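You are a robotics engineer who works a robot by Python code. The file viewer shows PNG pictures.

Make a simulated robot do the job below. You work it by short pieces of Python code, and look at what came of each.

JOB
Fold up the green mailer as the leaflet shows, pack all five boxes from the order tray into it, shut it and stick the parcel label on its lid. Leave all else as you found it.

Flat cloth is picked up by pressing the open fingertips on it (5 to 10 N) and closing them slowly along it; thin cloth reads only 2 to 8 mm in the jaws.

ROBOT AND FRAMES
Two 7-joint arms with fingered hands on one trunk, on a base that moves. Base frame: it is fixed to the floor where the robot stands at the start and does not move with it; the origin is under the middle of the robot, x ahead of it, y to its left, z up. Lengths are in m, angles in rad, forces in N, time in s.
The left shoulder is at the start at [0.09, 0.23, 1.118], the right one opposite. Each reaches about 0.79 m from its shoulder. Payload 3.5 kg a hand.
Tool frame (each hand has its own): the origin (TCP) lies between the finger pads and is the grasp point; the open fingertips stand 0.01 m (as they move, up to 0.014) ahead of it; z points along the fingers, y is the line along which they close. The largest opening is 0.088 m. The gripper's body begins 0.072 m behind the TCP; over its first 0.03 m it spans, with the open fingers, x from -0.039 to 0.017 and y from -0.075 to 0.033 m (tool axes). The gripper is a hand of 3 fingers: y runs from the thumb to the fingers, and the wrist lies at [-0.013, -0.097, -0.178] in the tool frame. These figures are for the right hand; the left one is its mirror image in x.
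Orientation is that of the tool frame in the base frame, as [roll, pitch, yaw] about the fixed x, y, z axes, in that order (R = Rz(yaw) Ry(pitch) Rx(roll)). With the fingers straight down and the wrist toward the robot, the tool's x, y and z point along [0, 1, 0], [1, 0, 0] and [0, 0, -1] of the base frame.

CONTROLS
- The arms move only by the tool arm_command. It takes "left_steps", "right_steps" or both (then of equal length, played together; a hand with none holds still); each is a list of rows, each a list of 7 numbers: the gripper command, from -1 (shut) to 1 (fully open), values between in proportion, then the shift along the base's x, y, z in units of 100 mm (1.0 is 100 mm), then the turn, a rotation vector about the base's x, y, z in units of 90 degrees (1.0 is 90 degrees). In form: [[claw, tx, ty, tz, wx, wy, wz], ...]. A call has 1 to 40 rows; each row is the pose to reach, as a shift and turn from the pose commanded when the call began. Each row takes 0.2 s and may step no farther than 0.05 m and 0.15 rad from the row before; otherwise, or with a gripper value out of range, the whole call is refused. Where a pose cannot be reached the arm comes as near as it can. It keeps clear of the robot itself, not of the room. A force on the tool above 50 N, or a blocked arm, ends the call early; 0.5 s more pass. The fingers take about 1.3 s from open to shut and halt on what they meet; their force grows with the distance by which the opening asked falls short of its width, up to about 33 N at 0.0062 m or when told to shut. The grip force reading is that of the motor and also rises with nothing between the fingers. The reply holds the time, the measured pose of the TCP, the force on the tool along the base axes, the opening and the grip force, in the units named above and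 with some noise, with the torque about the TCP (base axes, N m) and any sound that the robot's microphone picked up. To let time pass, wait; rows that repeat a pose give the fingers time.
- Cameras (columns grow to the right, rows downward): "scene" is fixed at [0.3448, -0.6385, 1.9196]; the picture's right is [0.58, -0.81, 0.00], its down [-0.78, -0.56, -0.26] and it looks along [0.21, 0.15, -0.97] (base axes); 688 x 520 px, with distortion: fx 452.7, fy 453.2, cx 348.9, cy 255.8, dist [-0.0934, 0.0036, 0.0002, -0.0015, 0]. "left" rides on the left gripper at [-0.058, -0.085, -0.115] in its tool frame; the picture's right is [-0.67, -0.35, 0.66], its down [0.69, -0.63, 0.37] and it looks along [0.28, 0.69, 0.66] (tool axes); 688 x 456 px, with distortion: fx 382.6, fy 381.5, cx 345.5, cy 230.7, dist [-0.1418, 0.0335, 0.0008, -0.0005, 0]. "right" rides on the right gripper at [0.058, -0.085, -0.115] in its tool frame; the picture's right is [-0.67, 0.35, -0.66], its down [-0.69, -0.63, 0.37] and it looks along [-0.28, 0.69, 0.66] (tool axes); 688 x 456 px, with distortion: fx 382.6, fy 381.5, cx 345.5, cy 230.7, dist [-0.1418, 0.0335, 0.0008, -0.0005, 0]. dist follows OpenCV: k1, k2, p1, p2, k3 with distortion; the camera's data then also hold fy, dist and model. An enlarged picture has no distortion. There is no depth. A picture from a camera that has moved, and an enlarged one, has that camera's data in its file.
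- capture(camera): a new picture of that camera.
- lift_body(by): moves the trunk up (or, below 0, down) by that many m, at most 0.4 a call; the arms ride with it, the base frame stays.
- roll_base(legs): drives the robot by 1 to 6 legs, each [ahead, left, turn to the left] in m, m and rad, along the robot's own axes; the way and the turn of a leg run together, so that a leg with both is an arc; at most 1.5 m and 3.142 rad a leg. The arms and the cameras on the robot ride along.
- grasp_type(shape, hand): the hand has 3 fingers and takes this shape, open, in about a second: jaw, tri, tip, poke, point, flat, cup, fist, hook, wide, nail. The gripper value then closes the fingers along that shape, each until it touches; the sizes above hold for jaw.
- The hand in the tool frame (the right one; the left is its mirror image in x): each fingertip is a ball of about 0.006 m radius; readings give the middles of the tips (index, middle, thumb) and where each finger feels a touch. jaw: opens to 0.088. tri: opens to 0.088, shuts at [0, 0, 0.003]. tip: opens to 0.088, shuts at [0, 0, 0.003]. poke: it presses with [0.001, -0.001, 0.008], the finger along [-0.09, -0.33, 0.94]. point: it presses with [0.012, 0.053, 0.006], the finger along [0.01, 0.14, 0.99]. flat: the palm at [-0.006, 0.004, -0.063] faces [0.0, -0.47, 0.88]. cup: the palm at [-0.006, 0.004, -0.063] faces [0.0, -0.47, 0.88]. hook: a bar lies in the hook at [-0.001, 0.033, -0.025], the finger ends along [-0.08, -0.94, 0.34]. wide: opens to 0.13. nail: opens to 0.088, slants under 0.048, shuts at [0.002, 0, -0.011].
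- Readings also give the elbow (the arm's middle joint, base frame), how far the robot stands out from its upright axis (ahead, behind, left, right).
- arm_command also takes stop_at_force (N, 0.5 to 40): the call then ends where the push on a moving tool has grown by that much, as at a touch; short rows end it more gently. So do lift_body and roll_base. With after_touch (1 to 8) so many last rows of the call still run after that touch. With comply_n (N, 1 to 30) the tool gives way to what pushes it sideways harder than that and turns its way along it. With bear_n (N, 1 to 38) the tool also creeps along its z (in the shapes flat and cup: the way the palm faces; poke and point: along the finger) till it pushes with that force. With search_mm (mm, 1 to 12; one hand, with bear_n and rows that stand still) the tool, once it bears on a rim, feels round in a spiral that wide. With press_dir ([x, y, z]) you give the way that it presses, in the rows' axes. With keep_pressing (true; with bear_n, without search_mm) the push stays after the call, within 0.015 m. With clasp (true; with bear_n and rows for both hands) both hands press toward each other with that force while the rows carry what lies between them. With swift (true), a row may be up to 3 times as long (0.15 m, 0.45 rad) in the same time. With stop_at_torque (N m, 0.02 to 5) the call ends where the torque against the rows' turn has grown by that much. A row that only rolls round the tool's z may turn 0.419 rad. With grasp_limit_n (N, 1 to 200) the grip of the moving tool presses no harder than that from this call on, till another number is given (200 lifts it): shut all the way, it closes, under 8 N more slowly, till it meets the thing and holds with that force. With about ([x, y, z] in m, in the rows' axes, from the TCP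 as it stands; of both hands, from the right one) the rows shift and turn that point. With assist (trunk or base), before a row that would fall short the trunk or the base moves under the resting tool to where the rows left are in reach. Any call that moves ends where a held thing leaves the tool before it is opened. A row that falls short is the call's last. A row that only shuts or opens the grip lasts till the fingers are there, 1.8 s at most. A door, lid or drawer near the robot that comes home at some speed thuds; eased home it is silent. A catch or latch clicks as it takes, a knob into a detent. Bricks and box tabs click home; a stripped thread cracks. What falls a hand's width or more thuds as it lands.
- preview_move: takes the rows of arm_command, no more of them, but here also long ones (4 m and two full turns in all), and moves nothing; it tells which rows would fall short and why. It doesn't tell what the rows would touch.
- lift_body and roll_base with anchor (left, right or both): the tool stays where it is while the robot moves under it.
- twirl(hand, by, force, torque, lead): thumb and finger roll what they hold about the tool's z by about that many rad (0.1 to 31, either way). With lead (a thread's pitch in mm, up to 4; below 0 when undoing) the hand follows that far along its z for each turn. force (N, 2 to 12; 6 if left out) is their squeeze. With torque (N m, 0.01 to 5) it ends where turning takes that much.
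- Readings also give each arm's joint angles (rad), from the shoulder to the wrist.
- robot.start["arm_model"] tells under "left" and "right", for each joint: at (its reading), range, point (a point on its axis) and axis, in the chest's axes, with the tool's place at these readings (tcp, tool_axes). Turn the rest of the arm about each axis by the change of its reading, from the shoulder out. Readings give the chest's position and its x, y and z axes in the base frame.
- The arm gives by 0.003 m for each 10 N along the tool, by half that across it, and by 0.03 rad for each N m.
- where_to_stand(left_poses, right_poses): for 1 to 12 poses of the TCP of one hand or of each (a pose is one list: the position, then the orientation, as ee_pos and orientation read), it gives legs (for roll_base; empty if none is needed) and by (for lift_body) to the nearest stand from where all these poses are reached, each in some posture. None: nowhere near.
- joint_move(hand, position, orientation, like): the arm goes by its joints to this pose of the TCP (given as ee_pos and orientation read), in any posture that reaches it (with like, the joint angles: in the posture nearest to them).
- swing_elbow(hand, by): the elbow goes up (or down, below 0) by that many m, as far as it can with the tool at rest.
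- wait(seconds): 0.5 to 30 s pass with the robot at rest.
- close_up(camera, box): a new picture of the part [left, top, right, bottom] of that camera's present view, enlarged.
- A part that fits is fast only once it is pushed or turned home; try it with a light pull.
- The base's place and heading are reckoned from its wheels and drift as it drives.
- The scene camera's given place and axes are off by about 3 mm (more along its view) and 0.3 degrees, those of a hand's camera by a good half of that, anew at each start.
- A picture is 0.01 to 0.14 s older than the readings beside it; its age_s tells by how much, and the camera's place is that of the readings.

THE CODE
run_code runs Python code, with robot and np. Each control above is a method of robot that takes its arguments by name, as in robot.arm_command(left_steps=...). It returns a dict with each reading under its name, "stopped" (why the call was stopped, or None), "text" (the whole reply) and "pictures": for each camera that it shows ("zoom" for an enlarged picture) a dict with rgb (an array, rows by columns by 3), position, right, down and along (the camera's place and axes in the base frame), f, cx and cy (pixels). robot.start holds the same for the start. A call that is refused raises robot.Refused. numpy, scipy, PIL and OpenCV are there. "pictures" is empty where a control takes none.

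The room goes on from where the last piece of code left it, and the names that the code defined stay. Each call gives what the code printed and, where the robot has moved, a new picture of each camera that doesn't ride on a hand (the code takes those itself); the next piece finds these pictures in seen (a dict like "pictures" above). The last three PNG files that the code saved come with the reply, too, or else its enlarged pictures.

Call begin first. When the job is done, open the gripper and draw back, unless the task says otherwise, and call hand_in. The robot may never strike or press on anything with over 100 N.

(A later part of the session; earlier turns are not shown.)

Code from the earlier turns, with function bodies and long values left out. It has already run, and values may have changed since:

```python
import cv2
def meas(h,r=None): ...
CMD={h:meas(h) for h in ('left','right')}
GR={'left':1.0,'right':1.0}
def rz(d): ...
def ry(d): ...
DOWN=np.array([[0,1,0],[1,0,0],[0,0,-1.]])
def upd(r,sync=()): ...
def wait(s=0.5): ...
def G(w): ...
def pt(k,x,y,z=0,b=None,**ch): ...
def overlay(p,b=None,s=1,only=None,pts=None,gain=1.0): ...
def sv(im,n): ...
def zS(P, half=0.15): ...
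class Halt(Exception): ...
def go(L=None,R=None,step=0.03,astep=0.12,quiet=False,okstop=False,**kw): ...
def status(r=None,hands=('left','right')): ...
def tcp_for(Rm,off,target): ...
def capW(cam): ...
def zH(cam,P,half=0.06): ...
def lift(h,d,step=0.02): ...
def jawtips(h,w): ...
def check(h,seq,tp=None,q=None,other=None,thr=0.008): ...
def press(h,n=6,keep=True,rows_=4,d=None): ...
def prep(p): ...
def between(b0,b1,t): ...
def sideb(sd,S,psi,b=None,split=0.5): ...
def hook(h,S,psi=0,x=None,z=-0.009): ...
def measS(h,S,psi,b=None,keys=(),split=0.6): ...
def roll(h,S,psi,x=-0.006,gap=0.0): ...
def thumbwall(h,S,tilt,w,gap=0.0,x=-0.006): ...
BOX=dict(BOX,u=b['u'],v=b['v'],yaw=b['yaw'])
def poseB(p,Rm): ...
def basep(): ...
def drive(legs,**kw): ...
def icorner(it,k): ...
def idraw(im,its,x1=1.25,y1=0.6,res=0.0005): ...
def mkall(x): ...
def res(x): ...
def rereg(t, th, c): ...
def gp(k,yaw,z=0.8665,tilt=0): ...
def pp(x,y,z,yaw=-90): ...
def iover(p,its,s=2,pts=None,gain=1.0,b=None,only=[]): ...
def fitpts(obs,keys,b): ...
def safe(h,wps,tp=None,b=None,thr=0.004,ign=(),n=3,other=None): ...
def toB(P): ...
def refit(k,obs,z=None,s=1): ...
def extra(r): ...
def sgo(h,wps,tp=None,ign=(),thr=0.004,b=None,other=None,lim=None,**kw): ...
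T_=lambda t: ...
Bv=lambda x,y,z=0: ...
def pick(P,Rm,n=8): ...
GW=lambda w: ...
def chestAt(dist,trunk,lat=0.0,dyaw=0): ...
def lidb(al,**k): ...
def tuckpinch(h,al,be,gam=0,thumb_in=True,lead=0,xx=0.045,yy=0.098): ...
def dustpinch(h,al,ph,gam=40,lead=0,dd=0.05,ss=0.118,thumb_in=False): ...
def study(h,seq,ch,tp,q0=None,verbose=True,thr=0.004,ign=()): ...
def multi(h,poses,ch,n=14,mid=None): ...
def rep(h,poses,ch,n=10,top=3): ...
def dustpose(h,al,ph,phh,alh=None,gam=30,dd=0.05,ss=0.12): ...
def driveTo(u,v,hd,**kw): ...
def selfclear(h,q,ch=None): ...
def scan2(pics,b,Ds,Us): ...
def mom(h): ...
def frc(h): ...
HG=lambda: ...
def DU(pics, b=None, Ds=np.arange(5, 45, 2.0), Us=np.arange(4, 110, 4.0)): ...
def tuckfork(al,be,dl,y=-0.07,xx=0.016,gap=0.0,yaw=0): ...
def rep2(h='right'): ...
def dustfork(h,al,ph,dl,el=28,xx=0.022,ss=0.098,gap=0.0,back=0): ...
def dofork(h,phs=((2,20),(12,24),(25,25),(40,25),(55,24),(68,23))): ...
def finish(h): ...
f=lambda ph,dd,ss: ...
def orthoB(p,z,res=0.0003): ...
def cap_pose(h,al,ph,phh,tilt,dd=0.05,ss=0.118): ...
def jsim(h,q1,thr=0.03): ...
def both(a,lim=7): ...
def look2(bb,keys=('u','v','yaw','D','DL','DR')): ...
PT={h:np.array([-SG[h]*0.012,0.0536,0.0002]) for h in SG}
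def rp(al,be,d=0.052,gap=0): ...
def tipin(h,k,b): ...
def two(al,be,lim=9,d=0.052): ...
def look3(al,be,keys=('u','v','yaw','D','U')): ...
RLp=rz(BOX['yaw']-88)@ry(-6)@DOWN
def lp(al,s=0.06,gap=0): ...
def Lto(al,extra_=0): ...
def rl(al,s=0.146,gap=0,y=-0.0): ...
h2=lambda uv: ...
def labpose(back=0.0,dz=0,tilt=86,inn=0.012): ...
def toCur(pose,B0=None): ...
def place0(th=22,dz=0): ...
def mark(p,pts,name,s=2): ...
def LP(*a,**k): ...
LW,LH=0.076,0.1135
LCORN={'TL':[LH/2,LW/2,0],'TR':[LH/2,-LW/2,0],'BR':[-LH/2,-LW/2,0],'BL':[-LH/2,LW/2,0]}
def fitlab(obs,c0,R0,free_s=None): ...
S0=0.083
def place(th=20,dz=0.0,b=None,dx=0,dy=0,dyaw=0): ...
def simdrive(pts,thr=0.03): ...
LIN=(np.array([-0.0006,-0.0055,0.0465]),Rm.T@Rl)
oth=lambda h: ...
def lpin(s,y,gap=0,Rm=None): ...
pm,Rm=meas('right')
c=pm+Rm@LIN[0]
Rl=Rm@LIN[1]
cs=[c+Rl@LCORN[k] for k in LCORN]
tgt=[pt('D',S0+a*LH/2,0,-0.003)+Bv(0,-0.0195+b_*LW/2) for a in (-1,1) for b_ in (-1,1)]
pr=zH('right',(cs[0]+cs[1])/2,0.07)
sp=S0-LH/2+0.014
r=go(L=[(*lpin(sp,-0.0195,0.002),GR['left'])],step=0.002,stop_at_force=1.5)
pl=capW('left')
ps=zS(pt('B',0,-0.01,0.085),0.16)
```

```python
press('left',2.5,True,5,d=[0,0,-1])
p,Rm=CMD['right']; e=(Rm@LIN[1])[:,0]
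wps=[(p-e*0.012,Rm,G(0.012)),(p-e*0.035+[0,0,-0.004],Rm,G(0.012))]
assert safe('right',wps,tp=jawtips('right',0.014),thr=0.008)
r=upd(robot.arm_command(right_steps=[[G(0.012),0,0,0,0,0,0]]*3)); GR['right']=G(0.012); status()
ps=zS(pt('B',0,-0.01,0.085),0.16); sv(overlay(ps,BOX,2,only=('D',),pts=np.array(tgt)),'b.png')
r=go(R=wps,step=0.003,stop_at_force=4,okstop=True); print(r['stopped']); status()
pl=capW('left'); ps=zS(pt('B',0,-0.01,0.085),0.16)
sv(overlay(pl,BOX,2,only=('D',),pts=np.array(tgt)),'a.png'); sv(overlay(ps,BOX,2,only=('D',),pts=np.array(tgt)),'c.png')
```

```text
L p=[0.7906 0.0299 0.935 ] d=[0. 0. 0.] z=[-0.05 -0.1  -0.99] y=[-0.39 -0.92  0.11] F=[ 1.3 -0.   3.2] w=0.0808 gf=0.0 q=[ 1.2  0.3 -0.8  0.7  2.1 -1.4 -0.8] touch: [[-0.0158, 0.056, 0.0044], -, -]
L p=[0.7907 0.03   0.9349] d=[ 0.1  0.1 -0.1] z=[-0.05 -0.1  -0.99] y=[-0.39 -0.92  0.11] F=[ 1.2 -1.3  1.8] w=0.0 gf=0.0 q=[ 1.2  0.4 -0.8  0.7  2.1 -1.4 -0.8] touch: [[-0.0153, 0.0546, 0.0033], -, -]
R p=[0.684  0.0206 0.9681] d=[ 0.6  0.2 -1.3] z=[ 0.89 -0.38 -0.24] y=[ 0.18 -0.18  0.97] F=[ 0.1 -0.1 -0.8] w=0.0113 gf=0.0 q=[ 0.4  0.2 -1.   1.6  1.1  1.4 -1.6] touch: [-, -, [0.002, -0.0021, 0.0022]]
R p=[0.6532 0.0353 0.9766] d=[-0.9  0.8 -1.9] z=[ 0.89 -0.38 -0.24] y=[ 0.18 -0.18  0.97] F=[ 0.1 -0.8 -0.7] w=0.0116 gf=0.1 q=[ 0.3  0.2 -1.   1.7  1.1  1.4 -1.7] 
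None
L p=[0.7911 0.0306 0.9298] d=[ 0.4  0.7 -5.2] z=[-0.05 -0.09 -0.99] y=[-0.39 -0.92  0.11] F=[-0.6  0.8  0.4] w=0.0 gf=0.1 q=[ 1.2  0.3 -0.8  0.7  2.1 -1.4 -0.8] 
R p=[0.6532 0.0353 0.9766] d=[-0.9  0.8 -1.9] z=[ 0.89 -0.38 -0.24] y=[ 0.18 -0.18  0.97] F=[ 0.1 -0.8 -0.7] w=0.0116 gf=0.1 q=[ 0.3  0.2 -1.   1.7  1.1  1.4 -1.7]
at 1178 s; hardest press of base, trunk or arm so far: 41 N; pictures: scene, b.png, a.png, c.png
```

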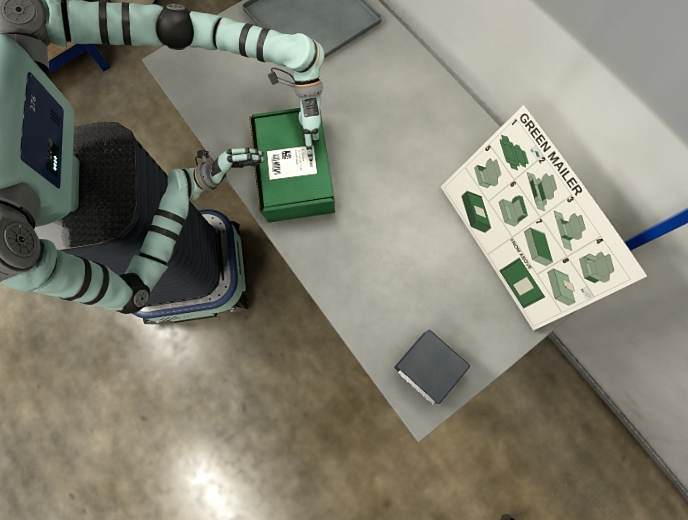

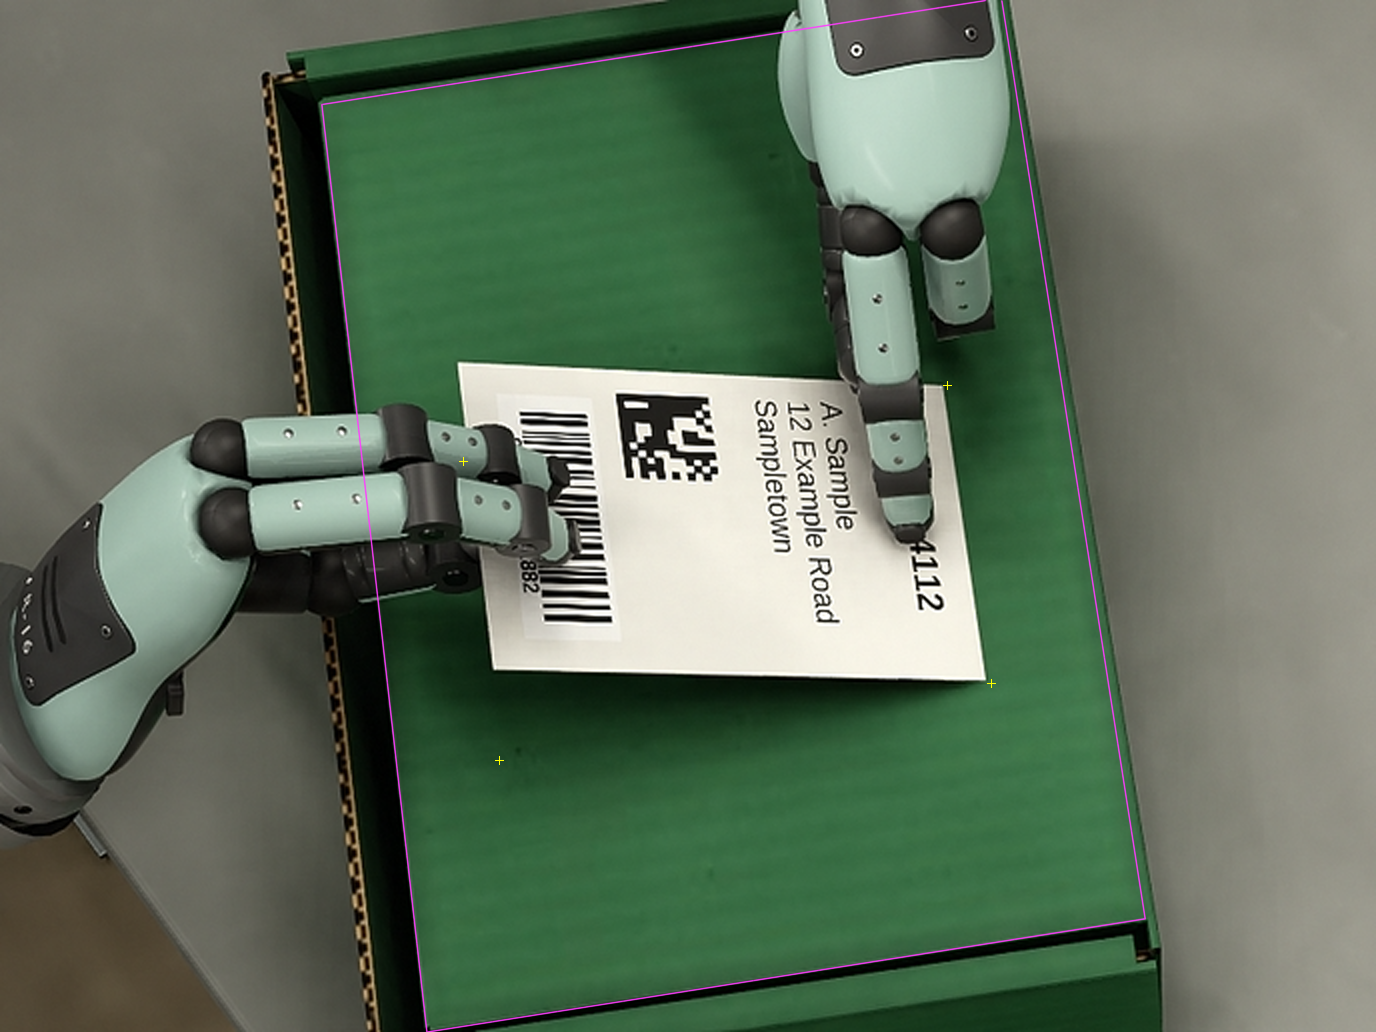

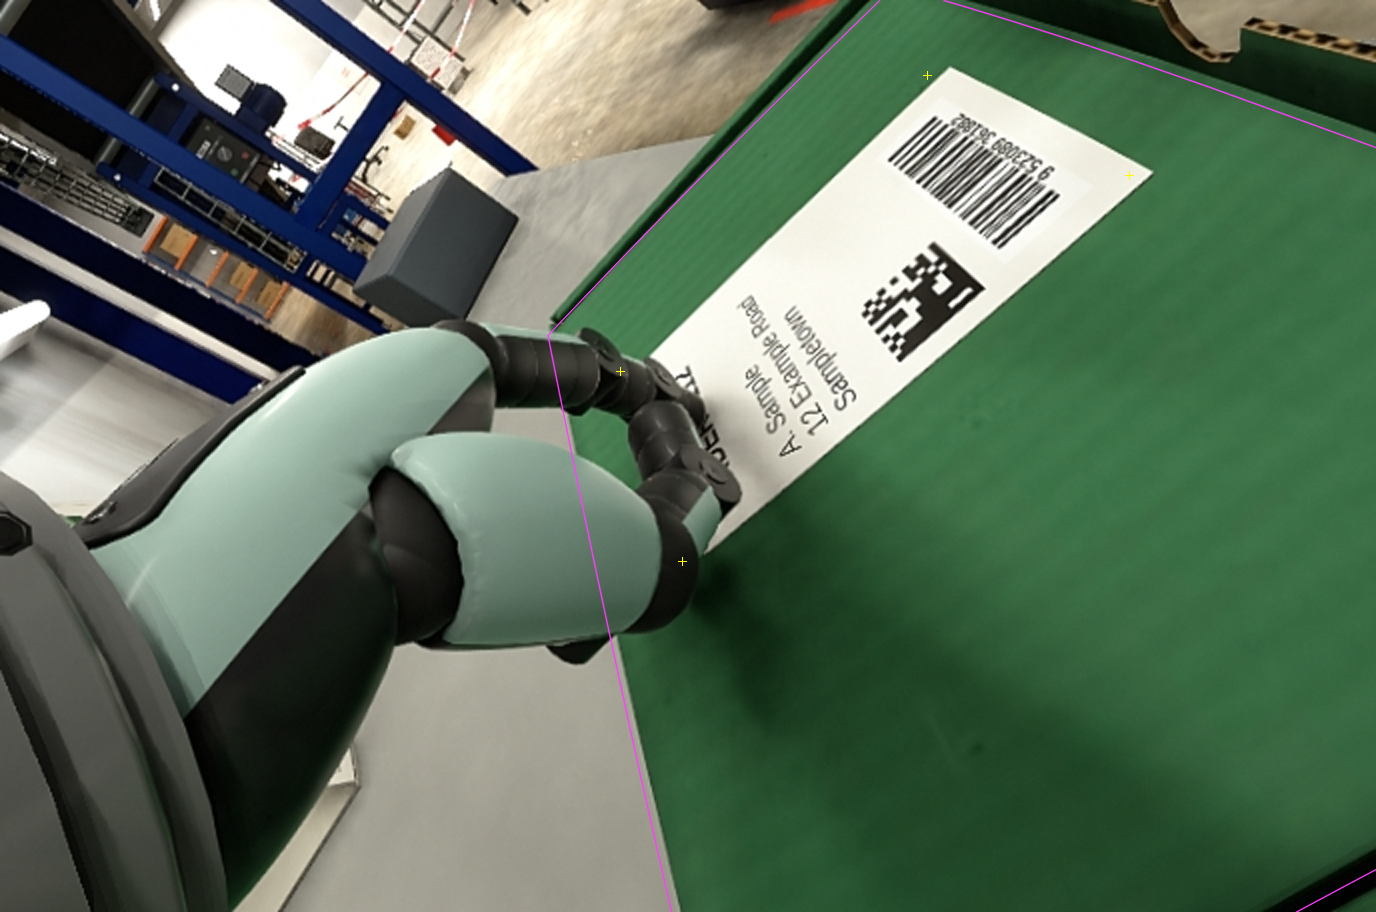

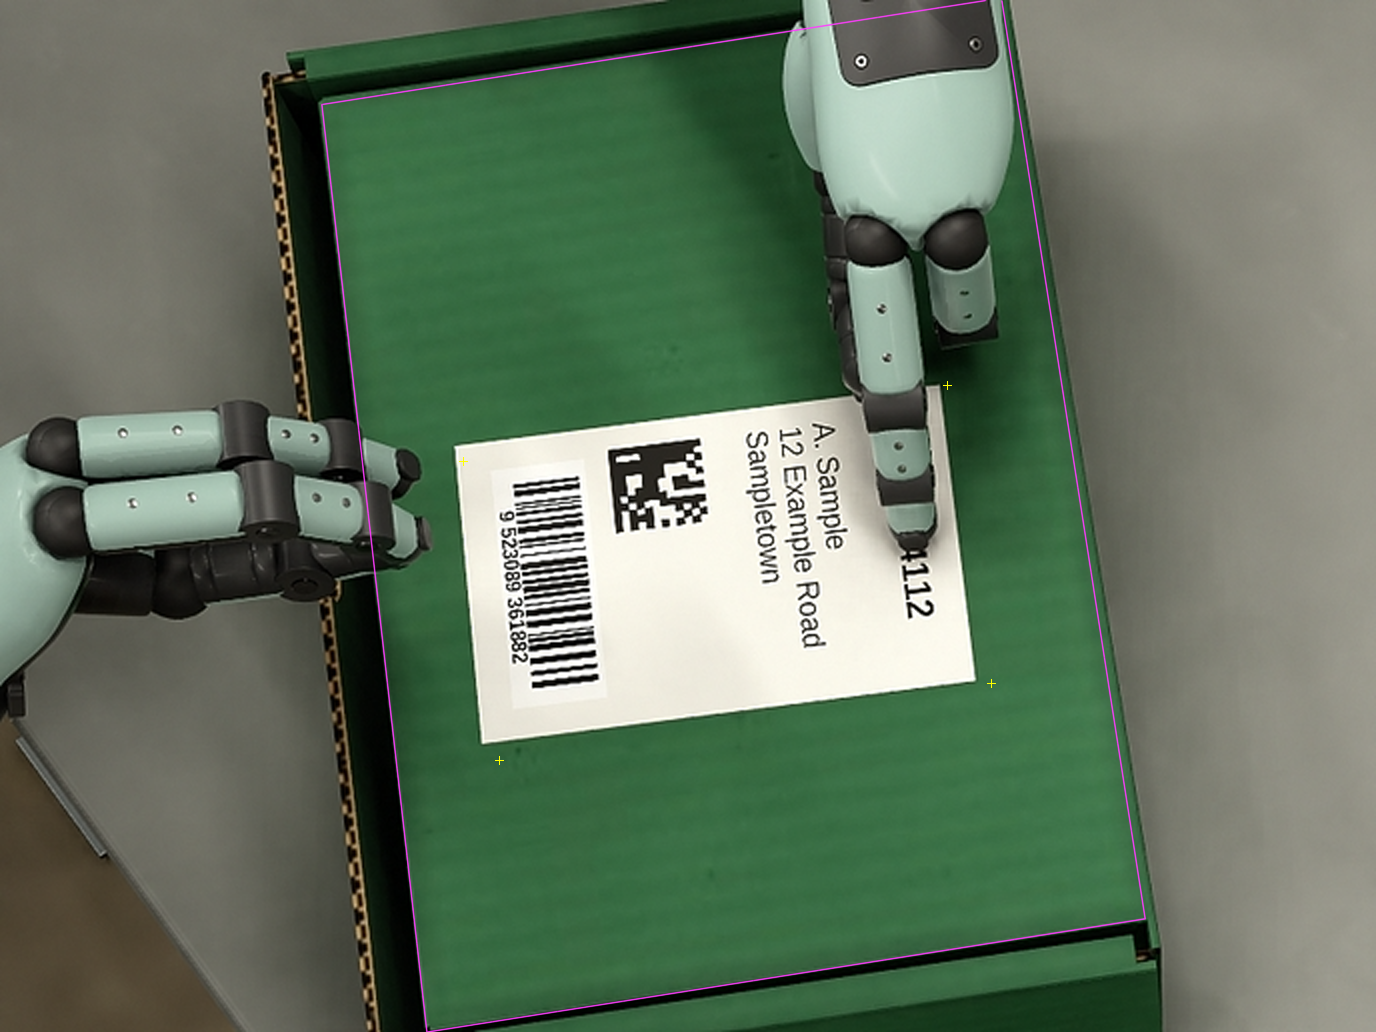

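```python
p,Rm=CMD['right']
sgo('right',[(p+Bv(-0.03,-0.03,0.04),Rm,G(0.03)),(p+Bv(-0.04,-0.13,0.06),Rm,G(0.03))],thr=0.012,other=oth('left'))
ltip=lambda:toB(meas('left')[0]+meas('left')[1]@PT['left'])
CMD['left']=meas('left')
press('left',6,False,8,d=[0,0,-1]); print(ltip())
def dab(s,y,n=6):
    lift('left',0.012)
    sgo('left',[(*lpin(s,y,0.012),GR['left'])],thr=0.004,other=oth('right'),quiet=True)
    r=go(L=[(*lpin(s,y,-0.008),GR['left'])],step=0.003,stop_at_force=2,quiet=True); a=ltip()
    if not r['stopped']: raise Halt('no touch')
    press('left',n,False,8,d=[0,0,-1]); print('dab',s,y,a.round(4),ltip().round(4))
YL=-0.017
dab(S0+0.003,YL)
ps=zS(pt('B',0,-0.01,0.085),0.16); sv(overlay(ps,BOX,2,only=('D',),pts=np.array(tgt)),'c.png')
```

```text
R p=[ 0.5613 -0.066   1.0383] d=[-0.4 -0.7 -0.2] z=[ 0.89 -0.38 -0.24] y=[ 0.18 -0.18  0.97] F=[1.4 0.8 0.4] w=0.0287 gf=0.0 q=[ 0.2  0.6 -0.9  2.2  1.3  1.3 -1.8] 
L p=[0.7903 0.0295 0.9275] d=[0. 0. 0.] z=[-0.05 -0.11 -0.99] y=[-0.39 -0.91  0.12] F=[-0.   1.   5.9] w=0.0 gf=0.1 q=[ 1.2  0.3 -0.8  0.7  2.1 -1.4 -0.9] touch: [[-0.0116, 0.0534, 0.0031], -, -]
[ 0.0478 -0.0206  0.0806]
  >> stopped in row 7 (left hand): the force on the tool changed by as much as was asked; the commanded pose now lies on the row's line, as far along as the tool got
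L p=[0.7499 0.0529 0.9274] d=[0. 0. 0.] z=[-0.04 -0.11 -0.99] y=[-0.39 -0.91  0.11] F=[0.2 1.5 6.7] w=0.0003 gf=0.1 q=[ 1.   0.5 -0.8  1.1  2.  -1.4 -0.6] touch: [[-0.0117, 0.0544, 0.0027], -, -]
dab 0.08600000000000001 -0.017 [ 0.0019 -0.0179  0.081 ] [ 0.0011 -0.017   0.0802]
at 1188 s; hardest press of base, trunk or arm so far: 41 N; pictures: scene, c.png
```

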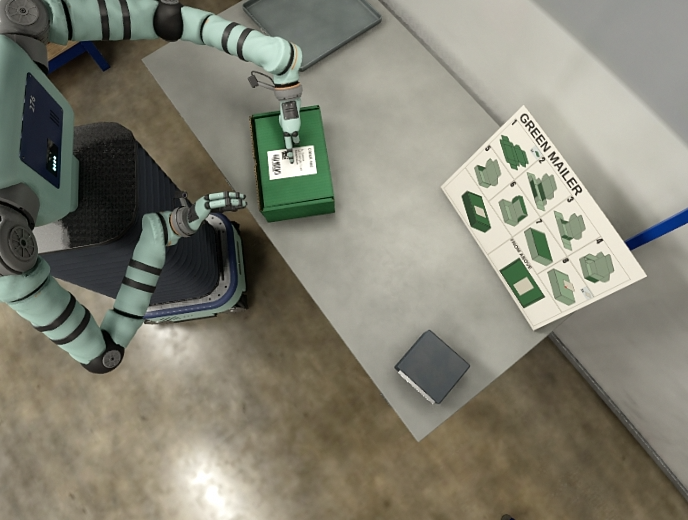

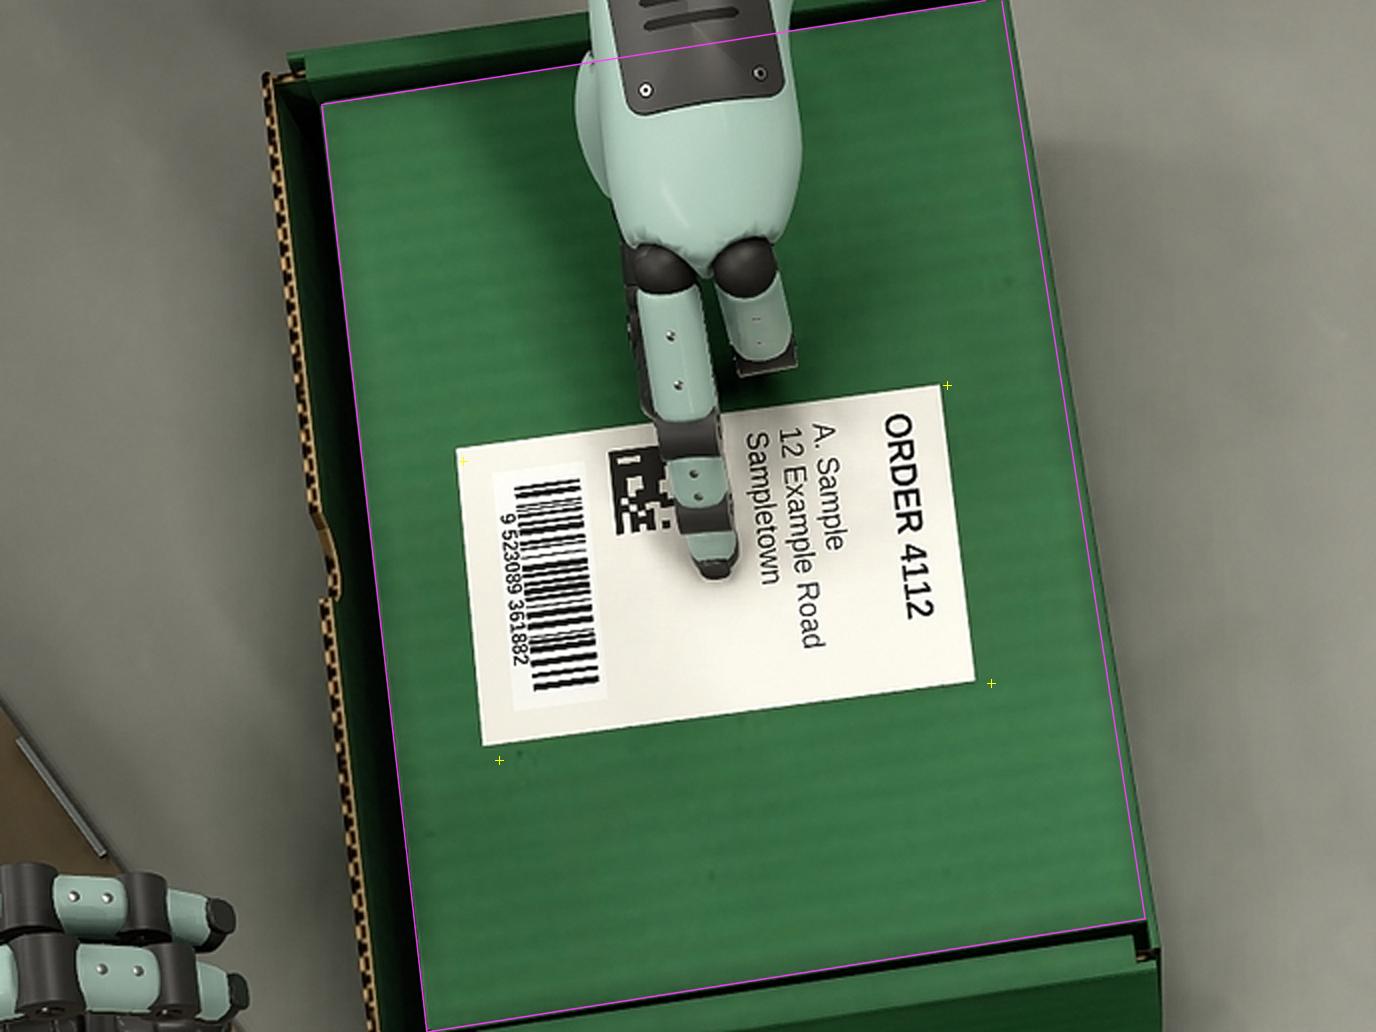

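```python
for s,y in [(0.086,0.009),(0.130,0.010),(0.130,-0.016),(0.130,-0.042),(0.086,-0.043),(0.043,-0.044),(0.043,0.008)]:
    dab(s,y,7)
lift('left',0.03)
ps=zS(pt('B',0,-0.01,0.085),0.16); sv(overlay(ps,BOX,2,only=('D',),pts=np.array(tgt)),'c.png')
pl=capW('left'); sv(overlay(pl,BOX,2,only=()),'a.png')
```

```text
>> stopped in row 7 (left hand): the force on the tool changed by as much as was asked; the commanded pose now lies on the row's line, as far along as the tool got
L p=[0.7618 0.0751 0.9266] d=[0. 0. 0.] z=[-0.05 -0.1  -0.99] y=[-0.39 -0.91  0.11] F=[0.2 1.5 7.6] w=0.0 gf=0.0 q=[ 1.   0.5 -0.8  1.1  2.  -1.4 -0.7] touch: [[-0.0114, 0.0547, 0.0027], -, -]
dab 0.086 0.009 [0.0028 0.0093 0.0796] [0.0022 0.0082 0.0796]
  >> stopped in row 7 (left hand): the force on the tool changed by as much as was asked; the commanded pose now lies on the row's line, as far along as the tool got
L p=[0.7224 0.0953 0.9238] d=[0. 0. 0.] z=[-0.05 -0.11 -0.99] y=[-0.39 -0.91  0.12] F=[2.3 1.7 8.2] w=0.0 gf=0.0 q=[ 0.9  0.6 -0.8  1.4  2.  -1.3 -0.5] touch: [[-0.0117, 0.0541, 0.0028], -, -]
dab 0.13 0.01 [-0.0423  0.0093  0.0792] [-0.0419  0.0094  0.077 ]
  >> stopped in row 7 (left hand): the force on the tool changed by as much as was asked; the commanded pose now lies on the row's line, as far along as the tool got
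L p=[0.7105 0.0731 0.924 ] d=[0. 0. 0.] z=[-0.04 -0.11 -0.99] y=[-0.39 -0.91  0.11] F=[1.1 0.8 7. ] w=0.0806 gf=0.1 q=[ 0.9  0.6 -0.8  1.4  1.9 -1.3 -0.5] touch: [[-0.0116, 0.0547, 0.003], -, -]
dab 0.13 -0.016 [-0.0434 -0.015   0.0786] [-0.0429 -0.0159  0.0769]
  >> stopped in row 7 (left hand): the force on the tool changed by as much as was asked; the commanded pose now lies on the row's line, as far along as the tool got
L p=[0.702  0.0492 0.9248] d=[0. 0. 0.] z=[-0.05 -0.1  -0.99] y=[-0.39 -0.91  0.11] F=[-0.3  1.4  7.3] w=0.0 gf=0.1 q=[ 1.   0.5 -0.8  1.3  1.9 -1.3 -0.5] touch: [[-0.012, 0.0542, 0.0033], -, -]
dab 0.13 -0.042 [-0.0389 -0.0421  0.0796] [-0.0405 -0.0411  0.0777]
  >> stopped in row 7 (left hand): the force on the tool changed by as much as was asked; the commanded pose now lies on the row's line, as far along as the tool got
L p=[0.7386 0.0295 0.9253] d=[0. 0. 0.] z=[-0.05 -0.11 -0.99] y=[-0.39 -0.91  0.12] F=[0.7 1.1 7.7] w=0.0 gf=0.0 q=[ 1.1  0.4 -0.8  1.1  2.  -1.3 -0.6] touch: [[-0.0111, 0.0541, 0.004], -, -]
dab 0.086 -0.043 [ 0.001  -0.0433  0.0808] [ 0.0012 -0.043   0.0784]
  >> stopped in row 7 (left hand): the force on the tool changed by as much as was asked; the commanded pose now lies on the row's line, as far along as the tool got
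L p=[0.7781 0.01   0.9271] d=[0. 0. 0.] z=[-0.05 -0.11 -0.99] y=[-0.39 -0.91  0.12] F=[-0.1  2.   7.5] w=0.0 gf=0.0 q=[ 1.2  0.3 -0.7  0.6  2.  -1.4 -0.8] touch: [[-0.0106, 0.0536, 0.0029], -, -]
dab 0.043 -0.044 [ 0.0454 -0.0448  0.0832] [ 0.0452 -0.0434  0.0803]
  >> stopped in row 7 (left hand): the force on the tool changed by as much as was asked; the commanded pose now lies on the row's line, as far along as the tool got
L p=[0.8006 0.0552 0.9269] d=[0. 0. 0.] z=[-0.05 -0.11 -0.99] y=[-0.39 -0.91  0.12] F=[-0.3  0.3  5.8] w=0.0808 gf=0.0 q=[ 1.1  0.4 -0.7  0.7  2.1 -1.5 -0.8] touch: [[-0.0111, 0.0555, 0.0028], -, -]
dab 0.043 0.008 [0.046  0.0068 0.08  ] [0.046  0.0071 0.0801]
at 1232 s; hardest press of base, trunk or arm so far: 41 N; pictures: scene, c.png, a.png
```

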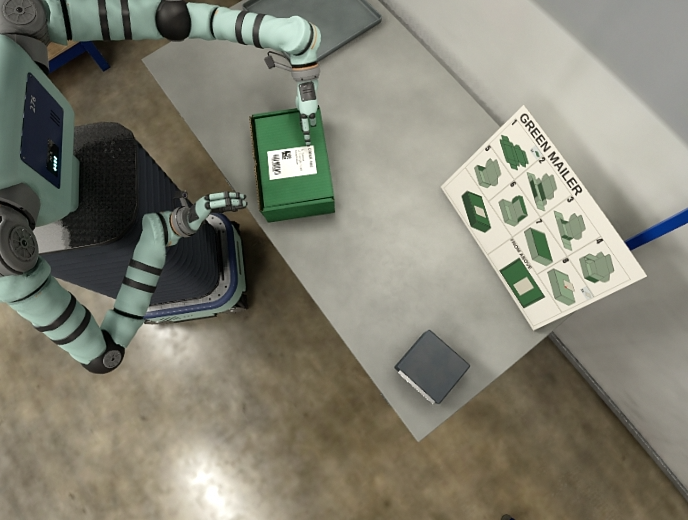

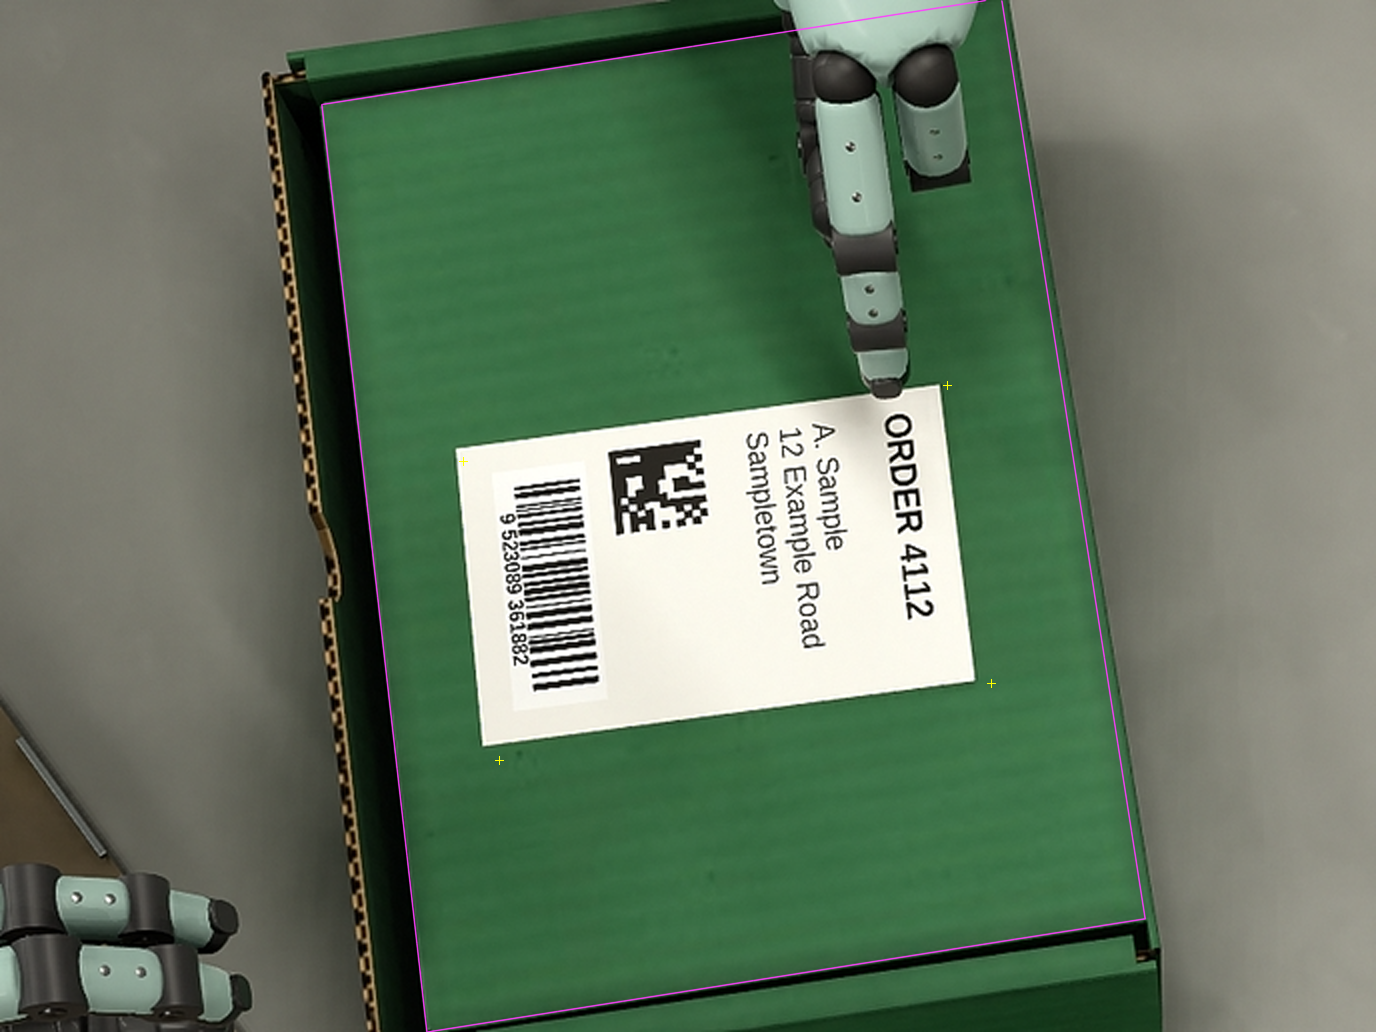

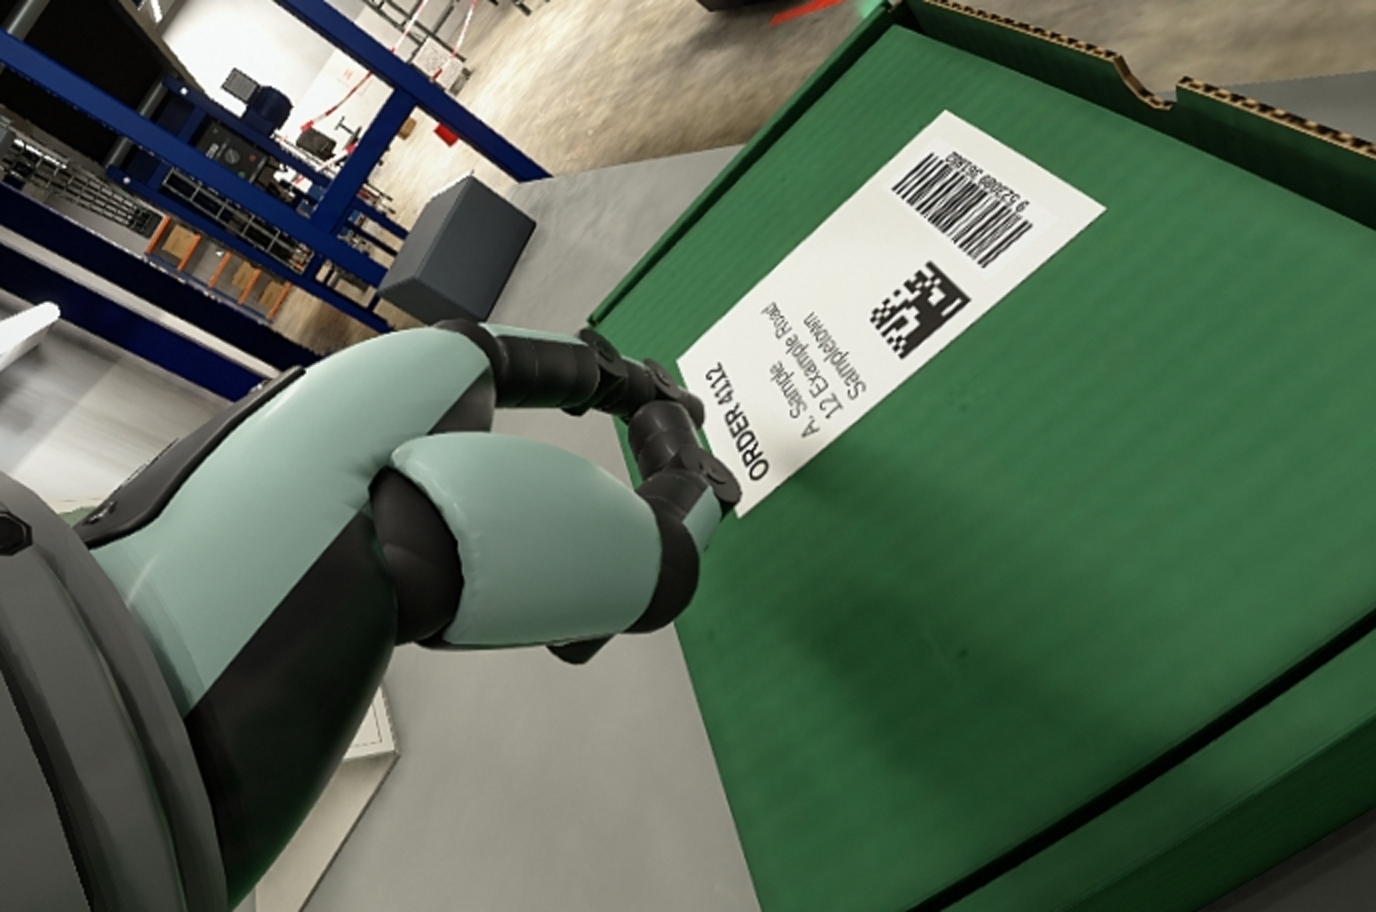

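```python
dab(0.086,-0.017,10)
lift('left',0.006)
r=go(L=[(*lpin(0.086,-0.017,-0.008),GR['left'])],step=0.002,stop_at_force=1.5,quiet=True)
press('left',2,False,5,d=[0,0,-1])
Pc=pt('B',0,-0.017,0.078)
z0=zS(Pc,0.15); t0=ltip()
p,Rm=meas('left'); CMD['left']=(p,Rm)
r=go(L=[(p+Bv(0,-0.008,0),Rm,GR['left'])],step=0.001,bear_n=2,press_dir=[0,0,-1]); print(frc('left'),t0,ltip())
z1=zS(Pc,0.15)
lift('left',0.03)
z2=zS(Pc,0.15)
def labcorners(z):
    g=z['rgb'].astype(float).min(2); m=(g>170).astype(np.uint8)
    cs_,_=cv2.findContours(m,cv2.RETR_EXTERNAL,cv2.CHAIN_APPROX_NONE); c=max(cs_,key=cv2.contourArea)[:,0]
    return [c[np.argmax(c@np.array(d))].tolist() for d in ((1,1),(-1,1),(-1,-1),(1,-1))]
for z in (z0,z1,z2): print(labcorners(z))
sv(np.hstack([z0['rgb'],z1['rgb']]),'a.png'); sv(z2['rgb'],'b.png')
```

```text
>> stopped in row 7 (left hand): the force on the tool changed by as much as was asked; the commanded pose now lies on the row's line, as far along as the tool got
L p=[0.7491 0.0555 0.9256] d=[0. 0. 0.] z=[-0.05 -0.12 -0.99] y=[-0.38 -0.91  0.13] F=[ 2.   2.6 11.3] w=0.0 gf=0.1 q=[ 1.   0.5 -0.7  1.1  2.  -1.4 -0.6] touch: [[-0.0106, 0.0556, 0.0027], -, -]
dab 0.086 -0.017 [-0.0003 -0.0142  0.0796] [-0.0004 -0.015   0.0792]
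  >> stopped in row 2 (left hand): the force on the tool changed by as much as was asked; the commanded pose now lies on the row's line, as far along as the tool got
L p=[0.7478 0.055  0.9276] d=[0. 0. 0.] z=[-0.04 -0.09 -0.99] y=[-0.39 -0.92  0.1 ] F=[-1.3 -0.1  1.7] w=0.0 gf=0.1 q=[ 1.   0.5 -0.7  1.1  2.  -1.4 -0.6] touch: [[-0.0115, 0.0521, 0.0054], -, -]
L p=[0.7454 0.048  0.9279] d=[0. 0. 0.] z=[-0.04 -0.09 -0.99] y=[-0.39 -0.92  0.1 ] F=[0.4 0.8 0.7] w=0.0808 gf=0.0 q=[ 1.   0.4 -0.7  1.1  1.9 -1.4 -0.6] touch: [[-0.0125, 0.0521, 0.0044], -, -]
[-0.   0.9  0.7] [-0.0015 -0.0161  0.08  ] [-0.0006 -0.0235  0.0803]
[[490, 322], [228, 357], [214, 199], [471, 165]]
[[490, 322], [228, 357], [214, 199], [471, 165]]
[[490, 322], [228, 357], [214, 199], [471, 165]]
at 1245 s; hardest press of base, trunk or arm so far: 41 N; pictures: scene, a.png, b.png
```

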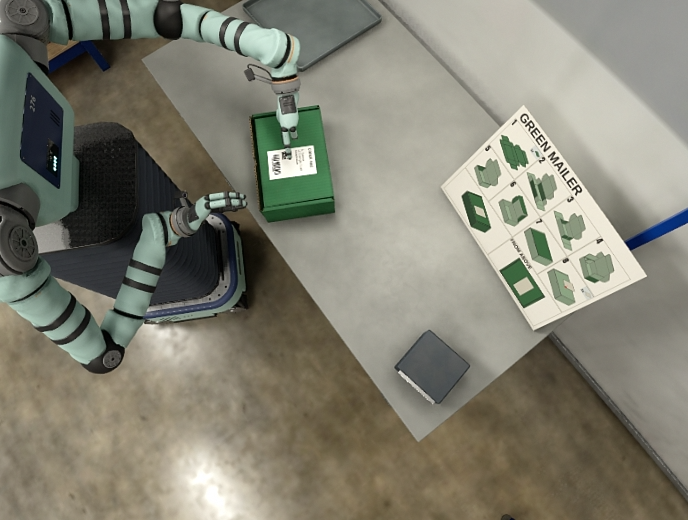

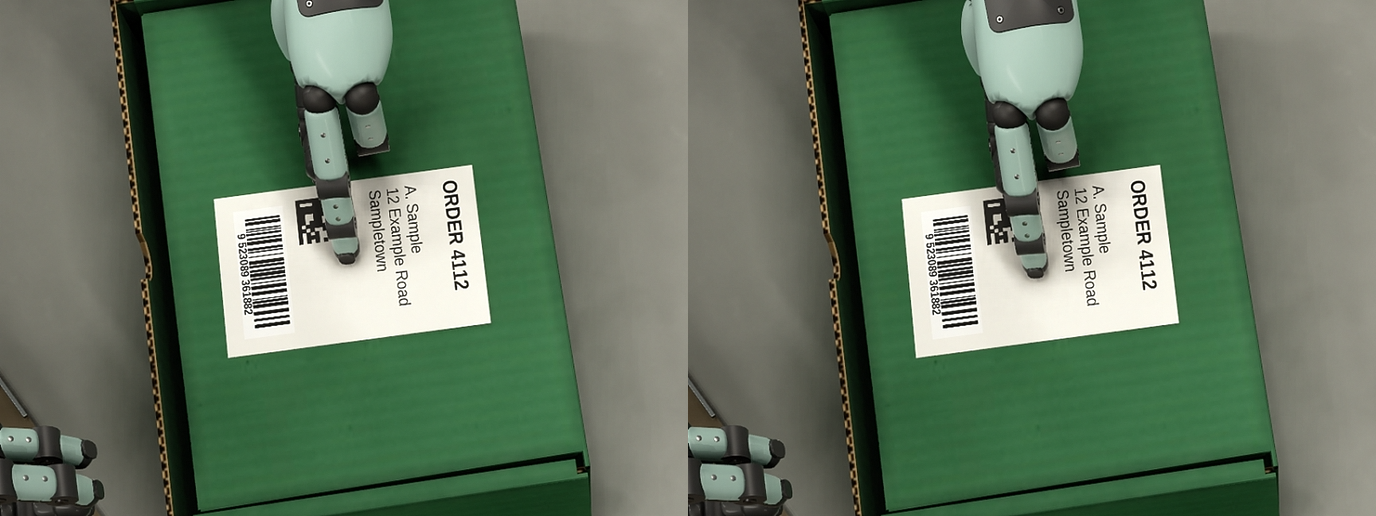

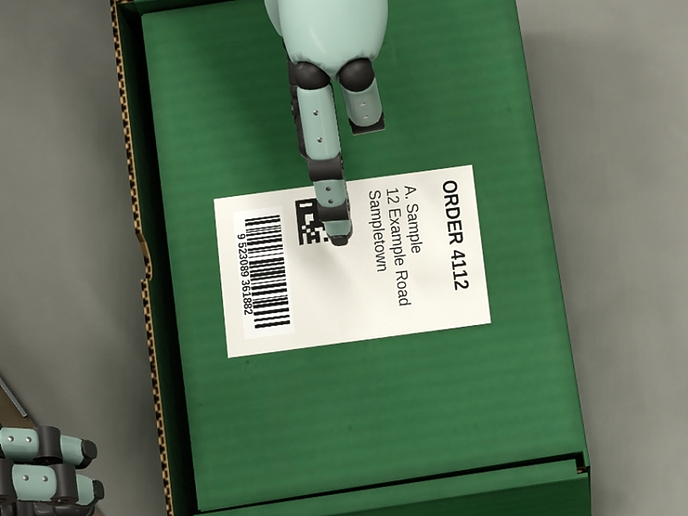

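```python
Rq=rz(BOX['yaw'])@ry(-55)@DOWN
def rfront(x,y=-0.05,z=0.068): return (tcp_for(Rq,[0,0,0.003],pt('B',x,y,z)),Rq)
def lback(x,y=0.04,z=0.068): return (tcp_for(RLp,PT['left'],pt('B',x,y,z)),RLp)
print(toB(pt('F',0.07,0,-0.003)),toB(pt('K',0.07,0,-0.003)))
check('right',[(x,rfront(x,-0.04),BOX) for x in (-0.125,-0.105,-0.097)],tp=jawtips('right',0),thr=0.025)
for y in (0.03,0.06,0.09):
    check('left',[((x,z),lback(x,y,z),BOX) for x,z in ((0.11,0.11),(0.11,0.068),(0.097,0.068))],thr=0.012)
```

```text
[-0.0915 -0.      0.0696] [0.0903 0.     0.0697]
-0.125 [0.592 0.044 0.923] q [ 0.1  0.3 -1.   1.9  1.4  1.3 -2.1]  {'f0d-F': 24, 'f1d-F': 24}
-0.105 [0.61  0.035 0.923] q [ 0.2  0.3 -1.   1.9  1.5  1.3 -2.1]  {'f0d-F': 5, 'f1d-F': 4, 'td-F': 13, 'f0d-D': 18, 'f1d-D': 18, 'f0d-U': 17, 'f1d-U': 17, 'td-U': 24}
-0.097 [0.617 0.031 0.923] q [ 0.2  0.3 -1.   1.9  1.5  1.3 -2.1]  {'f0d-F': -3, 'f1d-F': -4, 'tp-F': 23, 'td-F': 5, 'f0d-D': 10, 'f1d-D': 10, 'td-D': 19, 'f0d-U': 9, 'f1d-U': 9, 'td-U': 16}
(0.11, 0.11) [0.868 0.048 0.958] q [ 1.4  0.2 -0.6  0.1  2.1 -1.6 -1.1] ERR 0.035 {}
(0.11, 0.068) [0.868 0.048 0.916] q [ 1.4  0.2 -0.5  0.1  2.  -1.5 -1.2] ERR 0.044 {}
(0.097, 0.068) [0.857 0.054 0.916] q [ 1.4  0.2 -0.5  0.1  1.9 -1.5 -1.2] ERR 0.031 {'f0d-K': 1, 'tp-K': 11, 'td-K': 4, 'f0d-D': 2, 'tp-D': 11, 'td-D': 3}
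(0.11, 0.11) [0.881 0.075 0.958] q [ 1.4  0.3 -0.6  0.1  2.1 -1.6 -1.1] ERR 0.034 {}
(0.11, 0.068) [0.881 0.075 0.916] q [ 1.3  0.2 -0.5  0.1  2.  -1.6 -1.2] ERR 0.042 {}
(0.097, 0.068) [0.87  0.081 0.916] q [ 1.3  0.2 -0.4  0.1  1.9 -1.6 -1.2] ERR 0.029 {'f0d-K': 1, 'tp-K': 11, 'td-K': 4, 'f0d-D': 2, 'tp-D': 11, 'td-D': 3}
(0.11, 0.11) [0.894 0.102 0.958] q [ 1.4  0.3 -0.5  0.1  2.1 -1.7 -1.2] ERR 0.034 {}
(0.11, 0.068) [0.894 0.102 0.916] q [ 1.3  0.3 -0.4  0.1  2.  -1.6 -1.2] ERR 0.042 {}
(0.097, 0.068) [0.883 0.108 0.916] q [ 1.3  0.3 -0.2  0.1  1.7 -1.6 -1.2] ERR 0.029 {'f0d-K': 1, 'td-K': 4, 'td-KL': 8, 'td-SL': 8, 'td-TL': 7, 'td-IL': 8, 'f0d-D': 2, 'td-D': 3, 'td-DL': 5}
at 1245 s; hardest press of base, trunk or arm so far: 41 N; pictures: none, as the robot has not moved
```

```python
sgo('left',[(*lpin(0.035,0.06,0.03),GR['left']),(*lpin(0.035,0.06,0.01),GR['left'])],other=oth('right'),quiet=True)
r=go(L=[(*lpin(0.035,0.06,-0.008),GR['left'])],step=0.003,stop_at_force=2,quiet=True)
press('left',6,True,6,d=[0,0,-1])
p,Rm=rfront(-0.14,-0.06,0.12)
sgo('right',[(p,Rm,G(0.0)),(*rfront(-0.125,-0.04),G(0.0)),(*rfront(-0.108,-0.04),G(0.0))],tp=jawtips('right',0),thr=0.004,other=oth('left'),lim=4)
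Pf=pt('B',-0.085,0,0.078)
z0=zS(Pf,0.19)
rtip=lambda:toB(meas('right')[0]+meas('right')[1]@[0,0,0.003])
for x in (-0.100,-0.097,-0.094,-0.091):
    r=go(R=[(*rfront(x,-0.04),G(0.0))],step=0.001,stop_at_force=3,quiet=True); wait(0.5); print(x,rtip().round(4),frc('right'),r['stopped'])
    if r['stopped'] or frc('right')[0]<-2.5: break
z1=zS(Pf,0.19)
sv(np.hstack([z0['rgb'],z1['rgb']]),'a.png')
```

```text
>> stopped in row 6 (left hand): the force on the tool changed by as much as was asked; the commanded pose now lies on the row's line, as far along as the tool got
L p=[0.8295 0.0998 0.9259] d=[0. 0. 0.] z=[-0.05 -0.1  -0.99] y=[-0.39 -0.91  0.12] F=[0.7 0.4 6.1] w=0.0806 gf=0.1 q=[ 1.1  0.4 -0.6  0.6  2.1 -1.6 -0.9] touch: [[-0.0107, 0.0542, 0.0034], -, -]
R p=[0.607  0.0362 0.9221] d=[-0.4 -0.1 -0.6] z=[ 0.74 -0.35 -0.58] y=[ 0.52 -0.26  0.82] F=[ 0.  -0.7 -0.3] w=0.0001 gf=12.5 q=[ 0.2  0.3 -1.   1.9  1.5  1.3 -2.1] 
-0.1 [-0.101  -0.0405  0.0664] [-0.1  0.6 -0.8] None
-0.097 [-0.0976 -0.0397  0.0669] [0.5 0.1 0. ] None
-0.094 [-0.0952 -0.041   0.0692] [-3.3  0.3  0.2] None
at 1263 s; hardest press of base, trunk or arm so far: 41 N; pictures: scene, a.png
```

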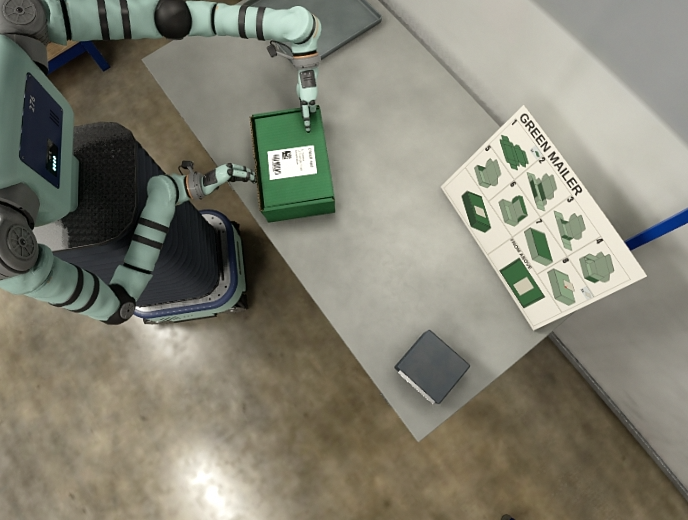

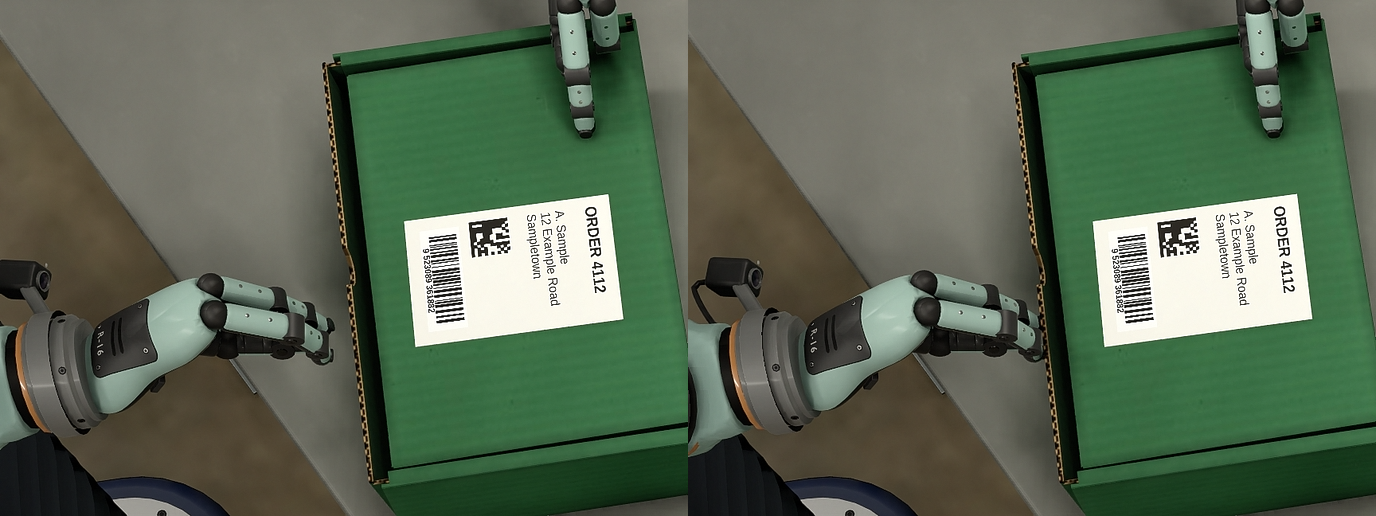

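```python
CMD['right']=meas('right')
go(R=[(*rfront(-0.103,-0.04),G(0.0))],step=0.002,quiet=True)
sgo('right',[(*rfront(-0.135,-0.05,0.075),G(0.0))],tp=jawtips('right',0),thr=-0.002,other=oth('left'))
lift('left',0.04)
wait(2)
z2=zS(Pf,0.19)
def crop(z): return cv2.resize(z['rgb'][30:520,300:440],None,fx=2.5,fy=2,interpolation=cv2.INTER_CUBIC)
sv(np.hstack([crop(z) for z in (z0,z1,z2)]),'a.png')
pr=capW('right'); sv(overlay(pr,BOX,2,only=()),'b.png')
```

```text
R p=[0.5812 0.0393 0.929 ] d=[ 2.4  0.3 -0.7] z=[ 0.74 -0.36 -0.57] y=[ 0.52 -0.24  0.82] F=[-1.   0.7  0.6] w=0.0001 gf=12.1 q=[ 0.1  0.3 -1.   2.   1.4  1.3 -2.1]
at 1269 s; hardest press of base, trunk or arm so far: 41 N; pictures: scene, a.png, b.png
```

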